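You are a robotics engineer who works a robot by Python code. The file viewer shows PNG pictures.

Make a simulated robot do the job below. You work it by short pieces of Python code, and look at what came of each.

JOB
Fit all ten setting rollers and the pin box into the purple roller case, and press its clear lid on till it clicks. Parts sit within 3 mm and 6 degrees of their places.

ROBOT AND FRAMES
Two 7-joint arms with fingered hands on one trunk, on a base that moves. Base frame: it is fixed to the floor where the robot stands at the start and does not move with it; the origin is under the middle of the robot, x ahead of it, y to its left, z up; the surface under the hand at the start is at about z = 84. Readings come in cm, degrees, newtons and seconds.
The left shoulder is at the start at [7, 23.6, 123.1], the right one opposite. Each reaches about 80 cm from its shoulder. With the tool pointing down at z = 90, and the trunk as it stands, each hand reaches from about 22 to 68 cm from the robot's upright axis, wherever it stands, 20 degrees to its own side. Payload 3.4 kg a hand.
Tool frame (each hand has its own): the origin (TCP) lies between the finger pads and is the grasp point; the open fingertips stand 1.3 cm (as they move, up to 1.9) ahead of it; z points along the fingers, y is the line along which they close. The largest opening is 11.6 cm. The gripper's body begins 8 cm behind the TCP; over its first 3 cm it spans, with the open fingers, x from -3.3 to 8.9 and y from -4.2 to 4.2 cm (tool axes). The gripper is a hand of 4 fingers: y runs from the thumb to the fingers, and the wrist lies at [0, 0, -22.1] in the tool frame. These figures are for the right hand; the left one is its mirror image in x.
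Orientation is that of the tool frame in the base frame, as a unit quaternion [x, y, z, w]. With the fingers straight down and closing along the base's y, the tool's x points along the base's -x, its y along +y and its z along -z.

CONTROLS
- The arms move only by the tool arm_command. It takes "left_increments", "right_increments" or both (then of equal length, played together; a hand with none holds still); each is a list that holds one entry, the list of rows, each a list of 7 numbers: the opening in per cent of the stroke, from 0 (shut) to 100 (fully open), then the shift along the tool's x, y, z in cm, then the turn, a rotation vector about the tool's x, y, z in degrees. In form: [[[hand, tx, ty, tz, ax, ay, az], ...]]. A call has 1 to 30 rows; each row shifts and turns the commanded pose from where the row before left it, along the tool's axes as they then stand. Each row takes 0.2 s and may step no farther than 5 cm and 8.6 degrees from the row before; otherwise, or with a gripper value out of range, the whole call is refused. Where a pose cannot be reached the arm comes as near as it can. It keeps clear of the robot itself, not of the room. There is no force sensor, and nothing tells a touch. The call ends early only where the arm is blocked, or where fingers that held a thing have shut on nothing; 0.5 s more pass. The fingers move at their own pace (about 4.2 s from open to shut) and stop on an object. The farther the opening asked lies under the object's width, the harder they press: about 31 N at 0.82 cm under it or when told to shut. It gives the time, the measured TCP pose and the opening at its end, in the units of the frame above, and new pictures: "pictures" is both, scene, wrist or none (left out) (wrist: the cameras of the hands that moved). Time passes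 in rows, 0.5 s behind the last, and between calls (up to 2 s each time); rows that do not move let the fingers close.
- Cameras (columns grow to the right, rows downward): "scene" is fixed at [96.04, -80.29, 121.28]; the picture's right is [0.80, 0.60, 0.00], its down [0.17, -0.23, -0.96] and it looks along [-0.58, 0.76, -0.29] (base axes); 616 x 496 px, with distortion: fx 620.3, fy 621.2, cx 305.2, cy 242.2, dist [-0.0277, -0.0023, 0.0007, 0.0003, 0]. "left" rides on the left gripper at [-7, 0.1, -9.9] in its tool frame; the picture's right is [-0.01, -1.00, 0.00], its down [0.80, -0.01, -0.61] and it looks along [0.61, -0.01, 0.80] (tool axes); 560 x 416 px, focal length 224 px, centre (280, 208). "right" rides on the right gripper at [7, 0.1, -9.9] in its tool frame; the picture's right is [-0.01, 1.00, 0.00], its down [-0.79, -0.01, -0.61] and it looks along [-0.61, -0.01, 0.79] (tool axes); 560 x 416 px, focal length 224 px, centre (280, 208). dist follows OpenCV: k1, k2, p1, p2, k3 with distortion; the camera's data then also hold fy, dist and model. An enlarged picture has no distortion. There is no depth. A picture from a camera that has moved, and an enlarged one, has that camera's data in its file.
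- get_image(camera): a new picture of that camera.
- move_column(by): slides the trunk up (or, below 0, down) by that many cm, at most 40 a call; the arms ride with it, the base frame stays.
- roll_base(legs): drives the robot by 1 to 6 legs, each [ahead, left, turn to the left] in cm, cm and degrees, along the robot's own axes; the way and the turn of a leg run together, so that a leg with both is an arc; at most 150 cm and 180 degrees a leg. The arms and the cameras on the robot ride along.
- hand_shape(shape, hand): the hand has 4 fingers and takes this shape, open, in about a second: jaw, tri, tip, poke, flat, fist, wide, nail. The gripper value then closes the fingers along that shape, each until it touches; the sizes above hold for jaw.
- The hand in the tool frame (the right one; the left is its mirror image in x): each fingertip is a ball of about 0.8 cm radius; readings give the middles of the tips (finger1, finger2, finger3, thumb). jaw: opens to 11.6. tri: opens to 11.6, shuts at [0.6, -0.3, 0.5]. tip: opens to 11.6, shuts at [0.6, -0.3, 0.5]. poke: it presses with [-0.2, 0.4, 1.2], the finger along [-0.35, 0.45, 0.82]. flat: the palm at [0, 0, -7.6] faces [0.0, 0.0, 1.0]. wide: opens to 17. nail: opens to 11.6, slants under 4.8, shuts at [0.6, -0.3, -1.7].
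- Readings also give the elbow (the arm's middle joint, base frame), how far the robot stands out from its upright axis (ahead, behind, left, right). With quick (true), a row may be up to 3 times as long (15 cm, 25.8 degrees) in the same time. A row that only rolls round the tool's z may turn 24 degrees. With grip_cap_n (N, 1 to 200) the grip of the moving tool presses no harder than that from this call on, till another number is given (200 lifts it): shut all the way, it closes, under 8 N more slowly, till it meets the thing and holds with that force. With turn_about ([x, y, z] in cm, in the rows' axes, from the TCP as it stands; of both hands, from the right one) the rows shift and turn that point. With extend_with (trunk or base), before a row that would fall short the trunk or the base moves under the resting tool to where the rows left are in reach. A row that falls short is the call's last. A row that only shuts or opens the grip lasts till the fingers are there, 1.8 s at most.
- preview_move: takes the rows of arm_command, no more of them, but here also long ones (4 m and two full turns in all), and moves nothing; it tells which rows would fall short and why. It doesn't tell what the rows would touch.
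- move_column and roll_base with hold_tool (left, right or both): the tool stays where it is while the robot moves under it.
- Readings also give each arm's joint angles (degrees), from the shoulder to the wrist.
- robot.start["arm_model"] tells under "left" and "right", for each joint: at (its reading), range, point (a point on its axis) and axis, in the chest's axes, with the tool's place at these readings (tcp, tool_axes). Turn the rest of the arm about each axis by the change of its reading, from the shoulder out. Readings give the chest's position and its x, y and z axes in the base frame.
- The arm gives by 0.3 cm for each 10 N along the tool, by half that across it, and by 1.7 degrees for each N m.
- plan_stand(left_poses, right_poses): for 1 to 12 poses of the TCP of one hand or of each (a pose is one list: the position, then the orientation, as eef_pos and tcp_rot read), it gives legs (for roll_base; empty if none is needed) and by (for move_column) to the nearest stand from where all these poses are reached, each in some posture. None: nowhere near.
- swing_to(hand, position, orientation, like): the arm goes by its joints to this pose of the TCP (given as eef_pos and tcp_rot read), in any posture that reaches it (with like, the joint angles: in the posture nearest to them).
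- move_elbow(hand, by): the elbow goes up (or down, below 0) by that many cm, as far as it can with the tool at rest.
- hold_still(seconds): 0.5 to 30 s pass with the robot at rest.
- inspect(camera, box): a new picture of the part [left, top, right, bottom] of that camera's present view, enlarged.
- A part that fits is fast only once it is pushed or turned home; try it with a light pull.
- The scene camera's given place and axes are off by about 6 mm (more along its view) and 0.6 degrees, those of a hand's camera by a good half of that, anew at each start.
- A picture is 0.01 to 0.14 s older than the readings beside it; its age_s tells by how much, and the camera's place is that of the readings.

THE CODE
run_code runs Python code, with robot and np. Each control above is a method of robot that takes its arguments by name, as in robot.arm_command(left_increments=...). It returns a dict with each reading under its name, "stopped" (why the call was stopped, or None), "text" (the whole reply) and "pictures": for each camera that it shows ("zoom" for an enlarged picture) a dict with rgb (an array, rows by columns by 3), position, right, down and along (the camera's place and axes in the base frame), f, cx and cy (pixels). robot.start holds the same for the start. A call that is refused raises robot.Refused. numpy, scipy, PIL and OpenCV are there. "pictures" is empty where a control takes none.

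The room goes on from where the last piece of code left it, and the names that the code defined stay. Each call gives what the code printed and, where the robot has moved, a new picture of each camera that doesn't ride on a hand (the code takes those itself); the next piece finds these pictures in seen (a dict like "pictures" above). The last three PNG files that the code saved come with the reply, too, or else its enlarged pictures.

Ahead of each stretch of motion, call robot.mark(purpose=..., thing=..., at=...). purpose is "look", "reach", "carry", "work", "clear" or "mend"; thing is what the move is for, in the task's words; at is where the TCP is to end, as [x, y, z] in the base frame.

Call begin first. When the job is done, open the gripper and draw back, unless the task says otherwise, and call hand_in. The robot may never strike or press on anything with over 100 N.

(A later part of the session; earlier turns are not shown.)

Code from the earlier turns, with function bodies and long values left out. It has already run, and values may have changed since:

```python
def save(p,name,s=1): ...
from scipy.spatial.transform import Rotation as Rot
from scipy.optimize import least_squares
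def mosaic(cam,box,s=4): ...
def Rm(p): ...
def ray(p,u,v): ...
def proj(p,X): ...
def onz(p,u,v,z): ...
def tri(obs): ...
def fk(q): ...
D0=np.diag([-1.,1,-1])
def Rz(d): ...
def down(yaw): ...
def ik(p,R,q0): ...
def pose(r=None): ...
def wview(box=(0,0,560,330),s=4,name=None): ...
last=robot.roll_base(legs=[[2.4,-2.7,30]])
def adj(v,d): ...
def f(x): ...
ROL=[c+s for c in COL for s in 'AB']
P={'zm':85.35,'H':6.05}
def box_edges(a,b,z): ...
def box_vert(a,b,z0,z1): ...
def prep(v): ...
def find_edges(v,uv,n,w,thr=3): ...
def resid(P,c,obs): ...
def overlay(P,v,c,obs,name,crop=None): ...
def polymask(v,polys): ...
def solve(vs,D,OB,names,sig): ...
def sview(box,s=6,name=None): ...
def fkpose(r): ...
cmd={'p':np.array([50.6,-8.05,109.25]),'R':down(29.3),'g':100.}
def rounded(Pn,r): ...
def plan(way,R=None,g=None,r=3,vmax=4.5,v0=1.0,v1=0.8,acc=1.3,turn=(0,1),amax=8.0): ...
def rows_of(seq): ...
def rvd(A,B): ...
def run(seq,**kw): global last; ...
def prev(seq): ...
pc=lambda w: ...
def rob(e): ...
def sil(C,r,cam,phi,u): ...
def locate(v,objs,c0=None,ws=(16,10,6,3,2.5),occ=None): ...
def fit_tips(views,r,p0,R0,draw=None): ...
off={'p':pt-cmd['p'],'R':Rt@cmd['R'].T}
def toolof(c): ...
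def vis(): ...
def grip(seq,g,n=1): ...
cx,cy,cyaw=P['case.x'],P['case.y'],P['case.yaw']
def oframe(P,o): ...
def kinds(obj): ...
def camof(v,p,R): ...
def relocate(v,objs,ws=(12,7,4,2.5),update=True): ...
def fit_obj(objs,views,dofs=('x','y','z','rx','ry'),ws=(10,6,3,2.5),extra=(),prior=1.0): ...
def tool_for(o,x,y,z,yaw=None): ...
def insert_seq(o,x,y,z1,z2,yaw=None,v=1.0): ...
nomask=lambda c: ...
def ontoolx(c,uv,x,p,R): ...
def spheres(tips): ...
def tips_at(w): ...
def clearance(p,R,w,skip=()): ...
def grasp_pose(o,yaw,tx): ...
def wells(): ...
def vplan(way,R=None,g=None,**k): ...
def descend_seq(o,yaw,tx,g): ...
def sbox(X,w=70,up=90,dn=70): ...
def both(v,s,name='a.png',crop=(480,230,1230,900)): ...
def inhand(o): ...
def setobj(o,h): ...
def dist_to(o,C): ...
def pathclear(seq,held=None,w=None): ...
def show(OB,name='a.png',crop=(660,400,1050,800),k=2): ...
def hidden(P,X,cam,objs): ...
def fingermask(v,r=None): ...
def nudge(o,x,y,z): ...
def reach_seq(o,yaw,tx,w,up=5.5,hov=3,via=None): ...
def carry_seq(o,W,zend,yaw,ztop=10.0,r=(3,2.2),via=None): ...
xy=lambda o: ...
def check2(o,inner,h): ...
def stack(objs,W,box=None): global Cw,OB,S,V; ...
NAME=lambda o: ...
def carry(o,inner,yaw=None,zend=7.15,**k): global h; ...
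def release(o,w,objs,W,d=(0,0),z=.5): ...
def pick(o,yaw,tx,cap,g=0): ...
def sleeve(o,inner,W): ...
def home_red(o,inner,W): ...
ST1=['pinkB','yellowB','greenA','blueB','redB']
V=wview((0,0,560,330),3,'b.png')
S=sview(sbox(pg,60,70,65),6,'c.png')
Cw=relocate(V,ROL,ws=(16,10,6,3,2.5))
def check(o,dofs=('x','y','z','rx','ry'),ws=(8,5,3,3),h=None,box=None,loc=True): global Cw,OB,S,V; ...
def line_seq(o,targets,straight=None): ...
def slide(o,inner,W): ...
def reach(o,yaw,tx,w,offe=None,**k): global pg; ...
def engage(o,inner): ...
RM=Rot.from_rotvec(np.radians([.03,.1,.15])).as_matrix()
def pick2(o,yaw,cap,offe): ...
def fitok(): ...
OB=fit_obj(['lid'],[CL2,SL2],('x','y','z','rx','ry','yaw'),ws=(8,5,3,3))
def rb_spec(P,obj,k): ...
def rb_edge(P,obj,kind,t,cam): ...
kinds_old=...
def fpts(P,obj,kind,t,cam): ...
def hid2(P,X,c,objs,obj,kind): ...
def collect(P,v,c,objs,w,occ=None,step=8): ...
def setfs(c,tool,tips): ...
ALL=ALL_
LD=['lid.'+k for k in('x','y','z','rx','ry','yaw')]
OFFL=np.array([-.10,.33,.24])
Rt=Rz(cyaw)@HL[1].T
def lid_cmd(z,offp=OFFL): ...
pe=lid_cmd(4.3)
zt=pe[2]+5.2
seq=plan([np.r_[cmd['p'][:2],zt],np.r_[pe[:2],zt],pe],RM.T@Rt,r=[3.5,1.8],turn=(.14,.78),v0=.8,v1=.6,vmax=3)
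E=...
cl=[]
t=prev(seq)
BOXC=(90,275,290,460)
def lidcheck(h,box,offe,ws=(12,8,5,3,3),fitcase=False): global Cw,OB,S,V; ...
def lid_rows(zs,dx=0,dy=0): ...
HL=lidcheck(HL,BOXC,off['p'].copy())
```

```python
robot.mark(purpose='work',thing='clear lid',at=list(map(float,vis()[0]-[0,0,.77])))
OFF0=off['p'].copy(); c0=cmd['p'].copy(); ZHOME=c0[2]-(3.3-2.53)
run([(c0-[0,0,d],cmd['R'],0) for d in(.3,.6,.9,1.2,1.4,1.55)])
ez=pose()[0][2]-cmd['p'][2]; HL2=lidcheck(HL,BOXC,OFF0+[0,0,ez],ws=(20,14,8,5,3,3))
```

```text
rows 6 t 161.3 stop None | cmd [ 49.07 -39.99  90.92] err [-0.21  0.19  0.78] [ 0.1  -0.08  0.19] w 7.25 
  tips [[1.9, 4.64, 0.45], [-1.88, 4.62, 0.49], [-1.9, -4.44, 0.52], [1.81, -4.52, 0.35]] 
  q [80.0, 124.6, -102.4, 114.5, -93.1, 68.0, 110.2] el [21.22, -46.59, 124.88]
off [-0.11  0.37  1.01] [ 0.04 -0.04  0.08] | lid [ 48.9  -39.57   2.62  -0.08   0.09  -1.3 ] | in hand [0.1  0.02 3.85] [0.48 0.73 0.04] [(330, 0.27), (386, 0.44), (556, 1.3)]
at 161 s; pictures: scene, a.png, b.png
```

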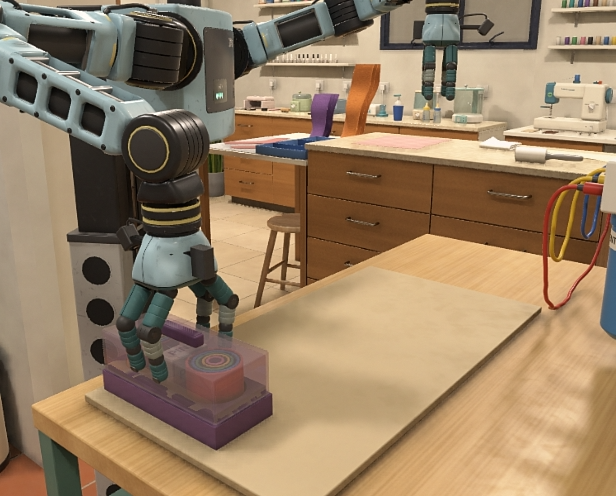

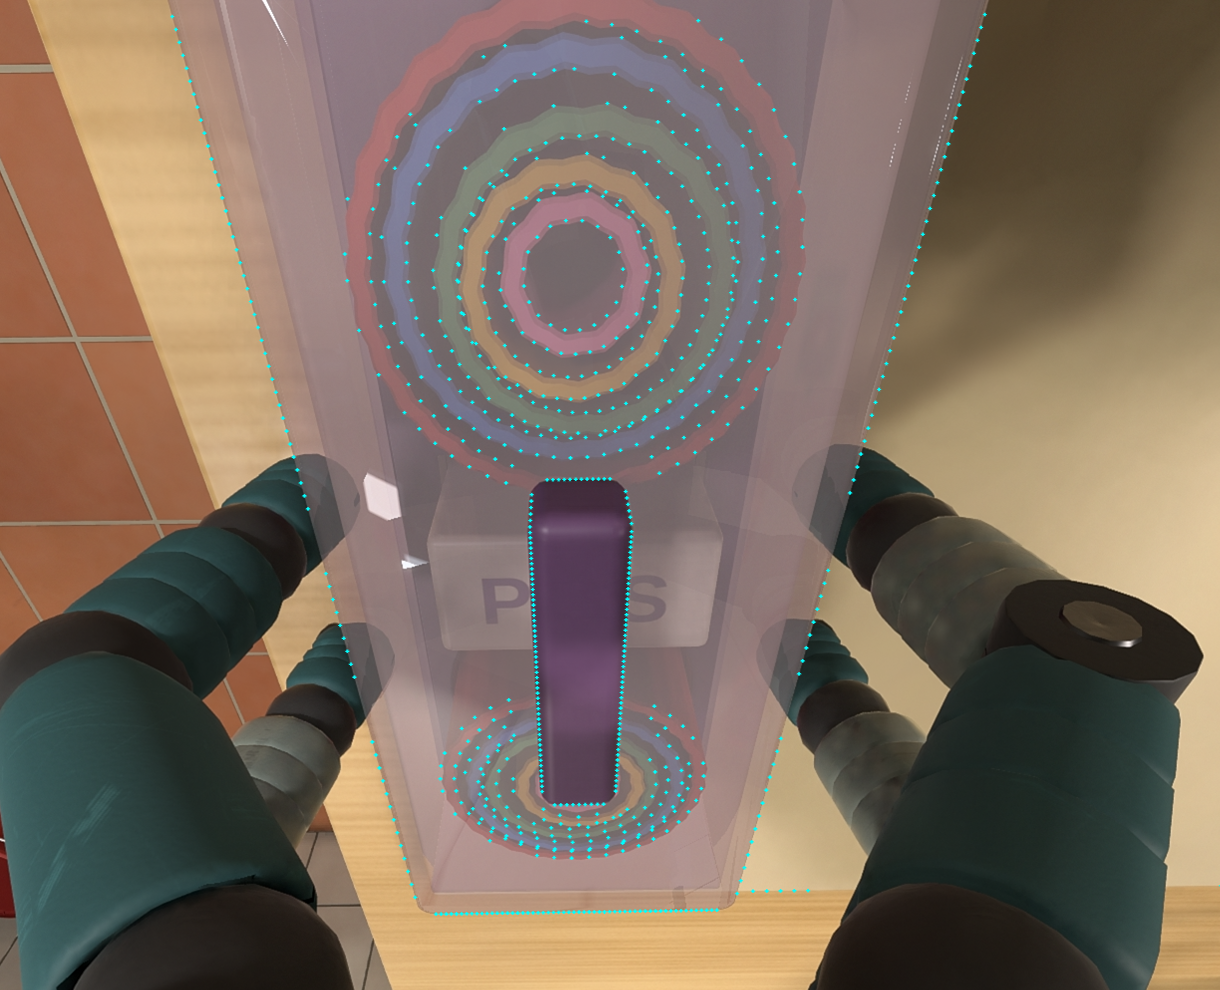

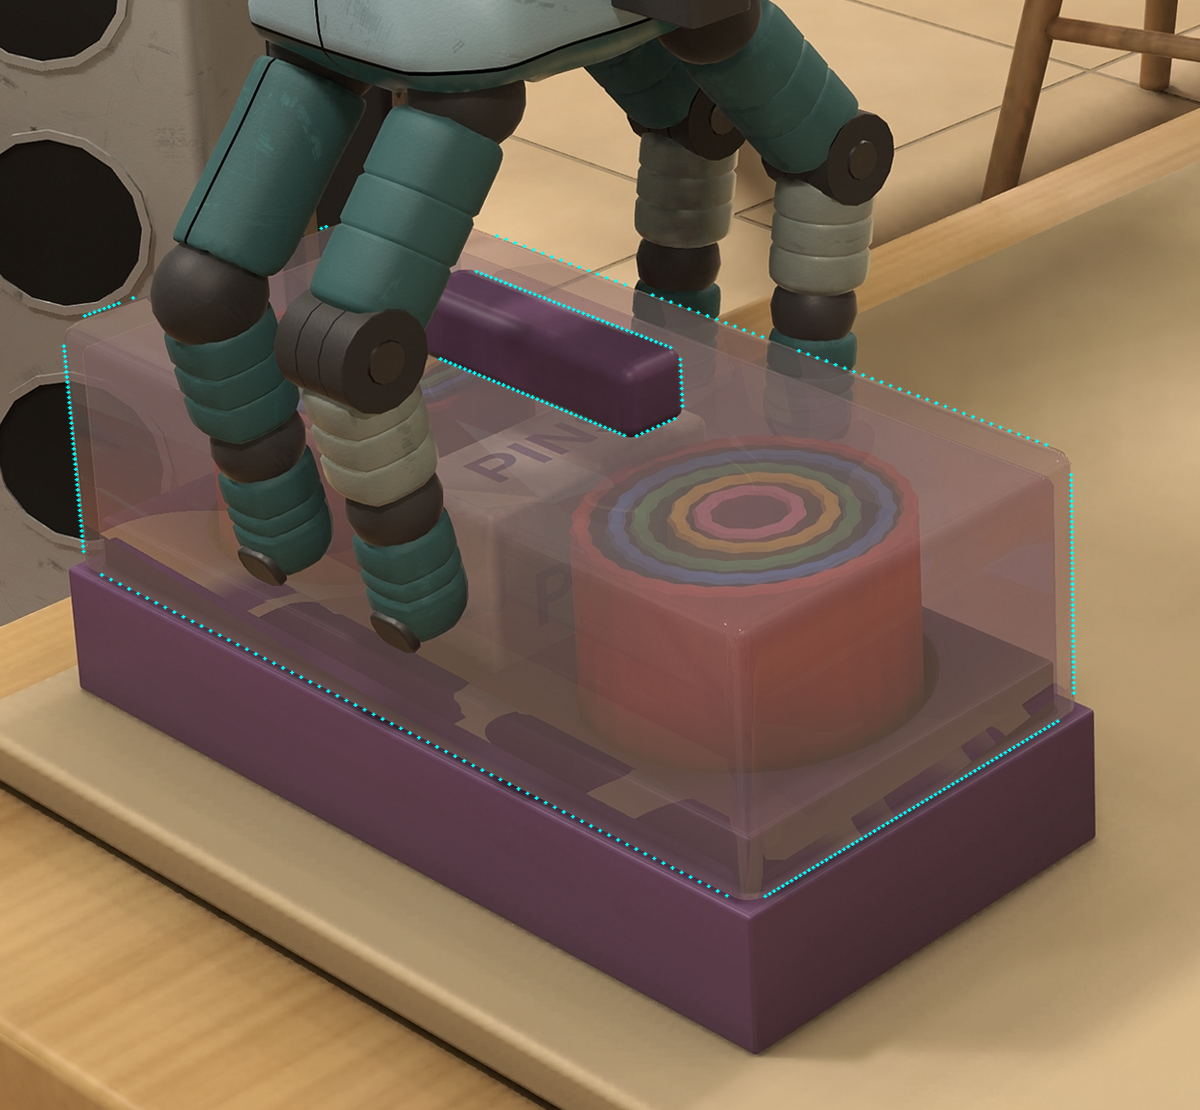

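```python
Sprev=S
OBc=fit_obj(['case'],[S],('x','y','yaw'),ws=(6,4,3,3))
c1=cmd['p'].copy()
run([(np.r_[c1[:2],z],cmd['R'],0) for z in(91.3,91.7,91.95,92.15)])
S=sview(BOXC,6); setfs(S,(cmd['p']+OFF0,vis()[1]),last['right_fingertips']); save(S,'c.png')
Pk=dict(P)
for o,z0 in(('case',0),('case',.3),('lid',2.9)):
    P.update(Pk); P['lid.z']=2.9; P[o+'.z']=z0; fit_obj([o],[S],('z','rx','ry'),ws=(10,6,3,3))
P.update(Pk)
```

```text
{'case.x': 48.89, 'case.y': -39.55, 'case.yaw': -1.42} [(315, 0.31)]
rows 4 t 162.6 stop None | cmd [ 49.07 -39.99  92.15] err [-0.13  0.2  -0.05] [0.22 0.14 0.19] w 7.26 
  tips [[1.9, 4.64, 0.45], [-1.88, 4.62, 0.49], [-1.9, -4.44, 0.52], [1.81, -4.52, 0.35]] 
  q [79.5, 125.3, -101.1, 115.4, -92.7, 69.0, 110.4] el [20.67, -46.56, 125.04]
{'case.z': 0.08, 'case.rx': -1.51, 'case.ry': -0.58} [(254, 0.75)]
{'case.z': 0.26, 'case.rx': -1.32, 'case.ry': -0.29} [(283, 0.65)]
{'lid.z': 2.92, 'lid.rx': -0.26, 'lid.ry': 0.39} [(366, 0.61)]
at 163 s; pictures: scene, c.png
```

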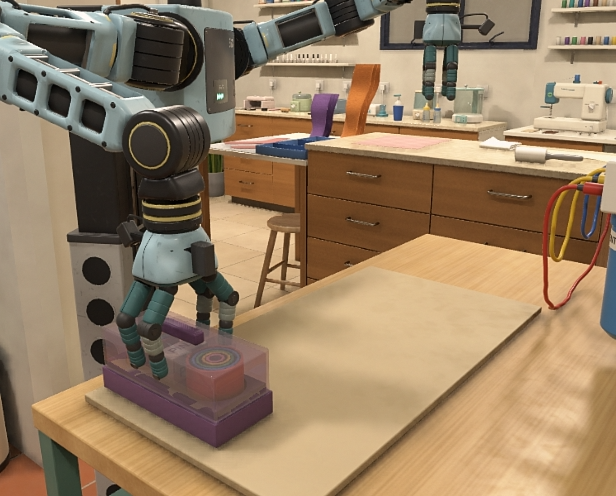

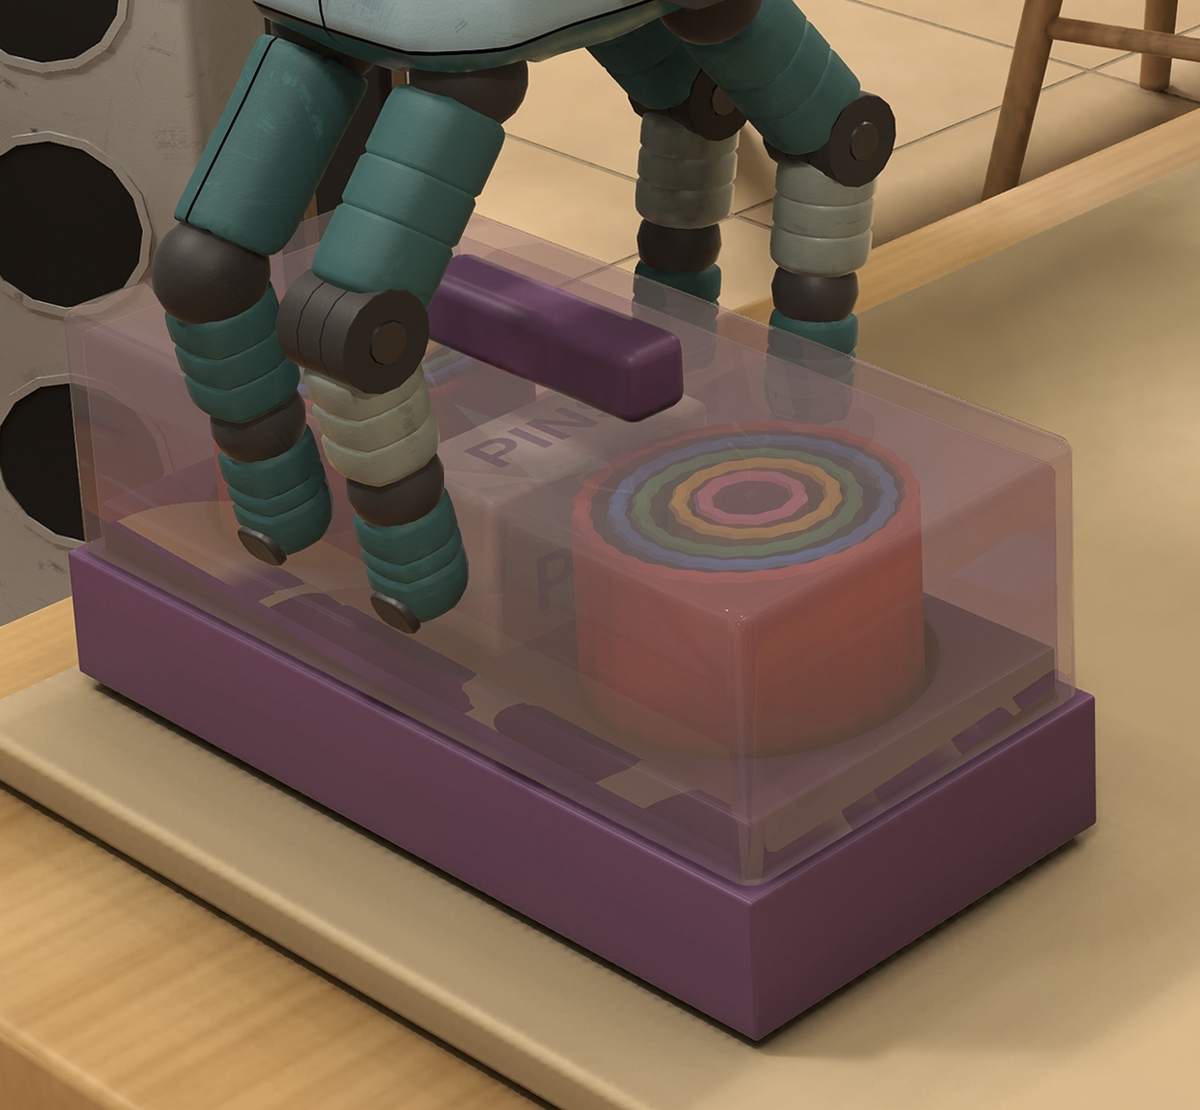

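```python
robot.mark(purpose='clear',thing='clear lid',at=[float(cx),float(cy),104.0])
run(grip([(np.r_[c1[:2],z],cmd['R'],0) for z in(91.9,91.66)],pc(9.6)))
HLf=(np.array([.1,.02,3.83]),HL2[1])
hh=lidcheck(HLf,BOXC,OFF0+[.03,.05,0],ws=(14,8,5,3,3))
OBc=fit_obj(['case'],[S],('x','y','yaw'),ws=(6,4,3,3))
tp,tR=vis(); Ct=camof(V,tp-[0,0,.1],tR); m=np.zeros(V['rgb'].shape[:2],bool); m[465:815,795:928]=True; Ct['mask']=m
ALL_=ALL; ALL=ROL+['case','pin']; ko=kinds_old; kinds_old=lambda o:['to','ti'] if o in ROL else ['top0','top1','top2','top3']
OBr=fit_obj(ROL,[Ct],('x','y'),ws=(7,5,4,4)); fit_obj(['pin'],[Ct],('x','y','yaw'),ws=(7,5,4)); ALL=ALL_; kinds_old=ko
Wa,Wb=wells(); print({o:round(float(np.linalg.norm(xy(o)-(Wa if o in ST1 else Wb)[:2]))*10,1) for o in ROL},xy('pin')-xy('case'),xy('lid')-xy('case'))
```

```text
rows 3 t 164.1 stop None | cmd [ 49.07 -39.99  91.66] err [-0.23  0.19  0.15] [0.22 0.14 0.19] w 9.53 
  tips [[1.96, 5.53, 0.48], [-1.92, 5.61, 0.44], [-1.94, -5.54, 0.54], [1.83, -5.71, 0.36]] 
  q [79.4, 124.9, -101.8, 114.9, -92.8, 68.2, 110.2] el [20.89, -46.6, 125.4]
off [-0.12  0.32  0.3 ] [-0.09  0.15 -0.03] | lid [ 48.95 -39.6    2.64  -0.18   0.01  -1.36] | in hand [0.03 0.06 3.87] [ 0.46  0.46 -0.  ] [(346, 0.4), (257, 0.34), (581, 1.14)]
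{'case.x': 48.91, 'case.y': -39.56, 'case.yaw': -1.42} [(217, 0.77)]
{'pinkA.x': 53.98, 'pinkA.y': -39.69, 'pinkB.x': 43.65, 'pinkB.y': -39.48, 'yellowA.x': 54.01, 'yellowA.y': -39.6, 'yellowB.x': 43.78, 'yellowB.y': -39.52, 'greenA.x': 43.81, 'greenA.y': -39.34, 'greenB.x': 53.98, 'greenB.y': -39.8, 'blueA.x': 54.04, 'blueA.y': -39.71, 'blueB.x': 43.7, 'blueB.y': -39.49, 'redA.x': 53.91, 'redA.y': -39.73, 'redB.x': 43.81, 'redB.y': -39.48} [(865, 0.85)]
{'pin.x': 49.03, 'pin.y': -39.6, 'pin.yaw': 87.77} [(66, 0.67)]
{'pinkA': 1.0, 'pinkB': 1.1, 'yellowA': 1.0, 'yellowB': 1.0, 'greenA': 1.1, 'greenB': 1.4, 'blueA': 0.3, 'blueB': 0.8, 'redA': 1.7, 'redB': 0.8} [ 0.12 -0.04] [ 0.04 -0.04]
at 164 s; pictures: scene, a.png, b.png
```

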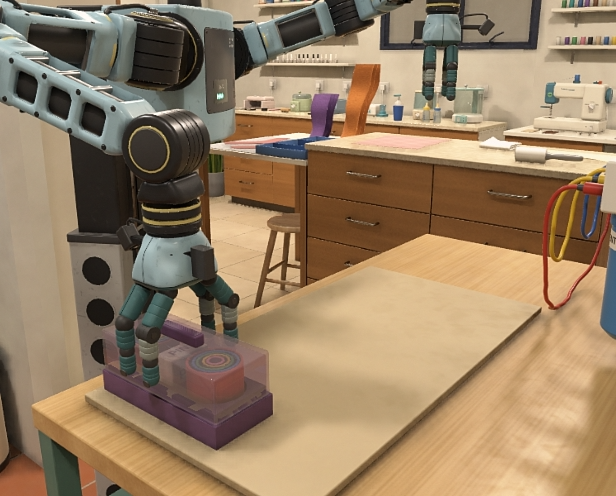

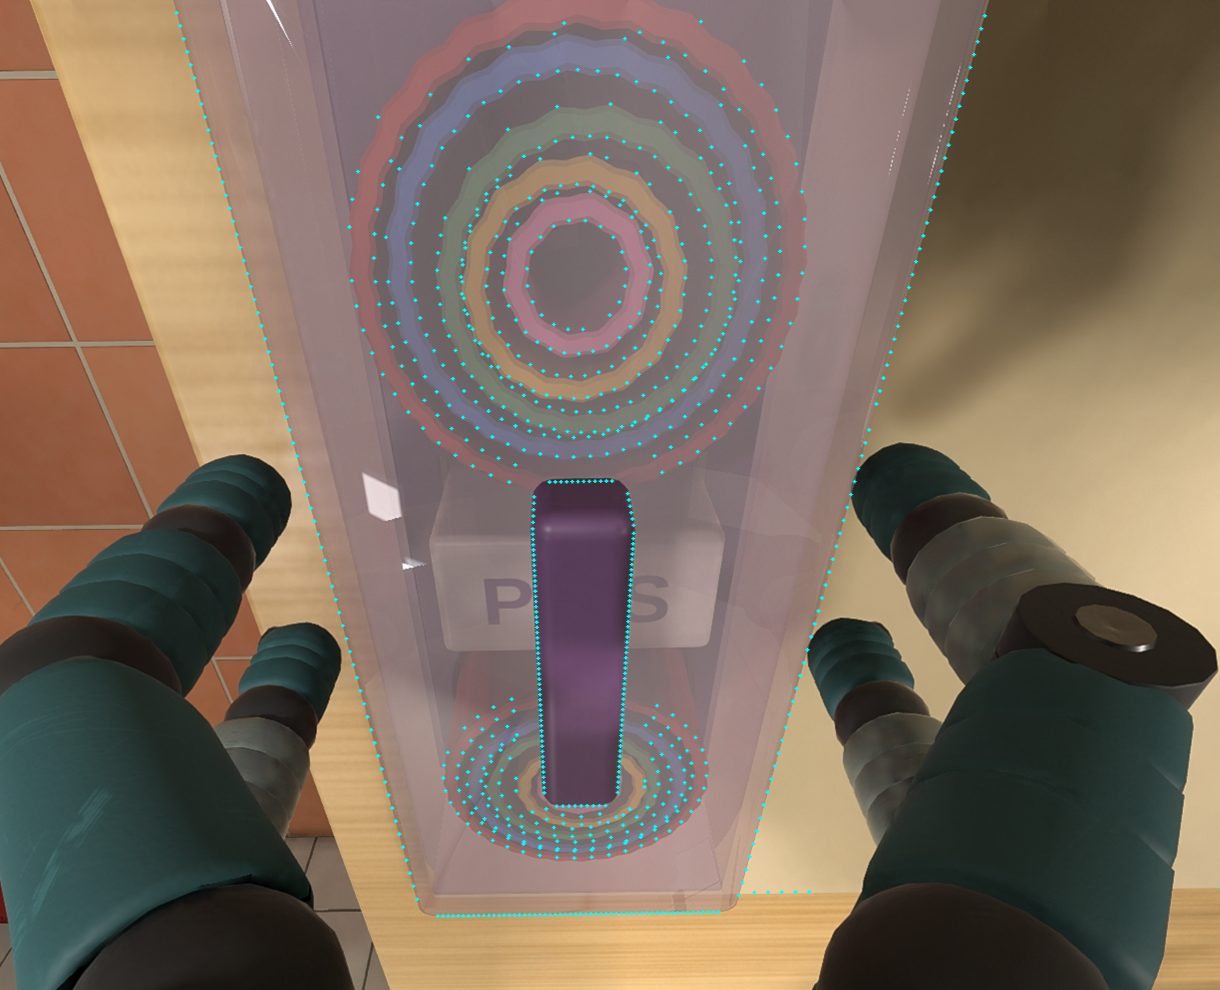

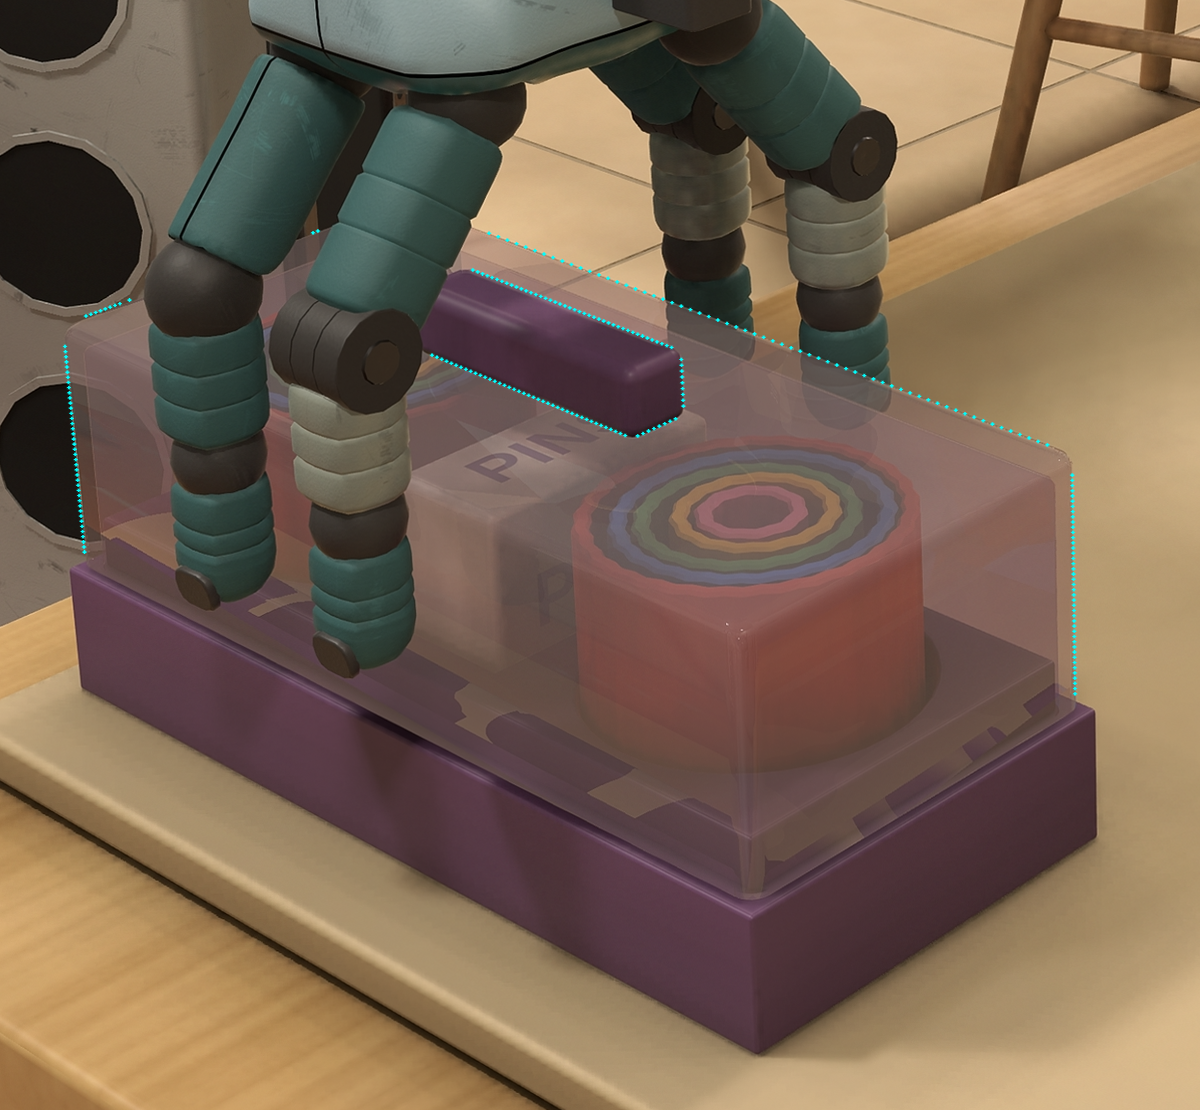

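```python
seq=plan([cmd['p']+[0,0,14]],None,100,v0=1.2,v1=1.2,vmax=3.5); t=prev(seq); print(t[:80]); assert t.startswith('every')
robot.mark(purpose='clear',thing='clear lid',at=list(map(float,seq[-1][0]))); run(seq)
F1=sview((90,290,290,460),6,'a.png'); F2=wview((150,40,420,300),4,'b.png')
```

```text
every row is in reach
right fingertips at the last pose, as now bent (base frame
rows 7 t 166.0 stop None | cmd [ 49.07 -39.99 105.66] err [-0.17  0.06 -0.06] [0.22 0.14 0.19] w 11.51 
  tips [[1.88, 6.59, 0.38], [-1.86, 6.59, 0.49], [-1.91, -6.61, 0.48], [1.92, -6.65, 0.41]] 
  q [82.1, 129.5, -77.6, 117.0, -82.3, 92.7, 108.7] el [18.59, -46.47, 125.76]
at 166 s; pictures: scene, a.png, b.png
```

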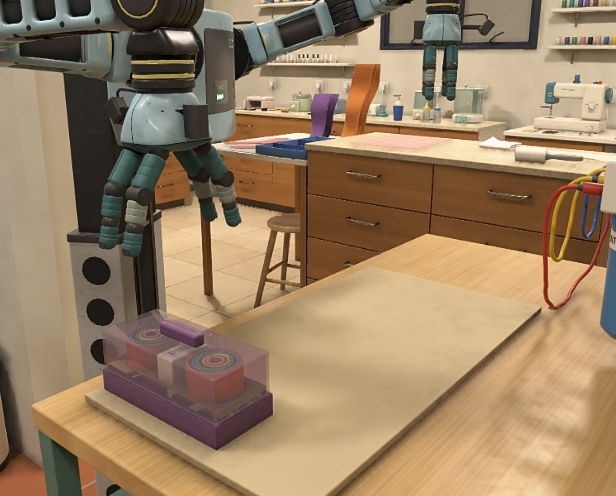

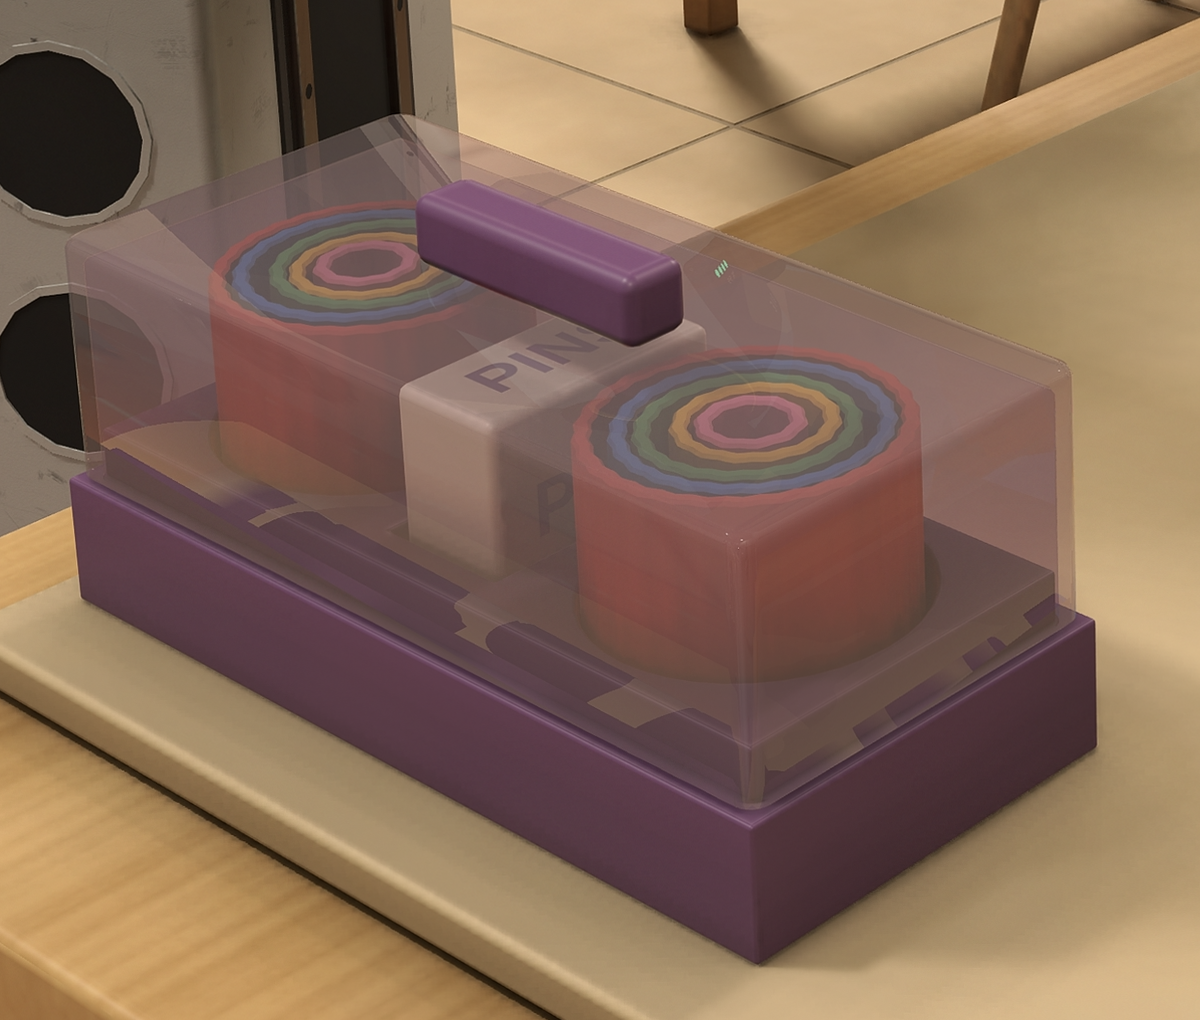

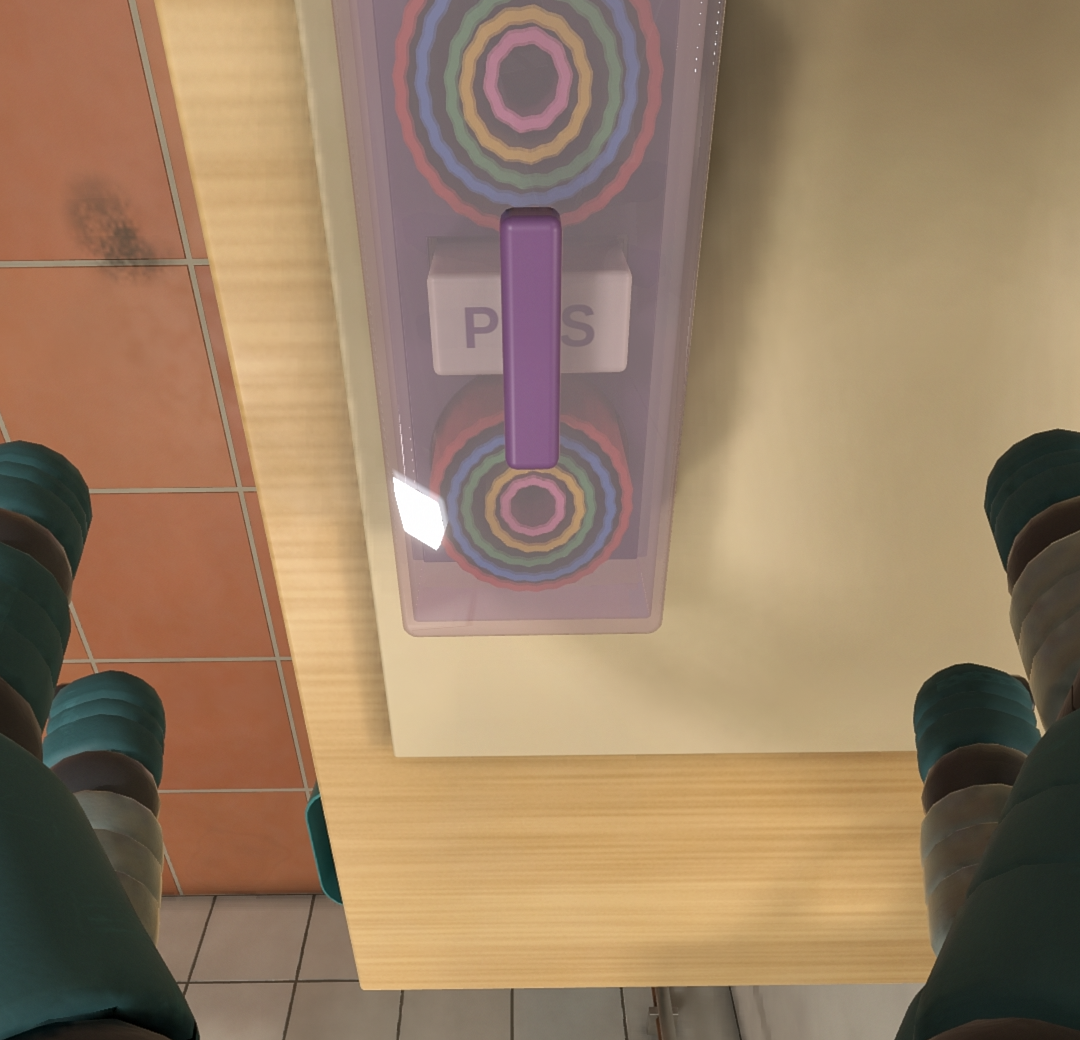

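Request:
hand_in()

```text
Handed in.
```

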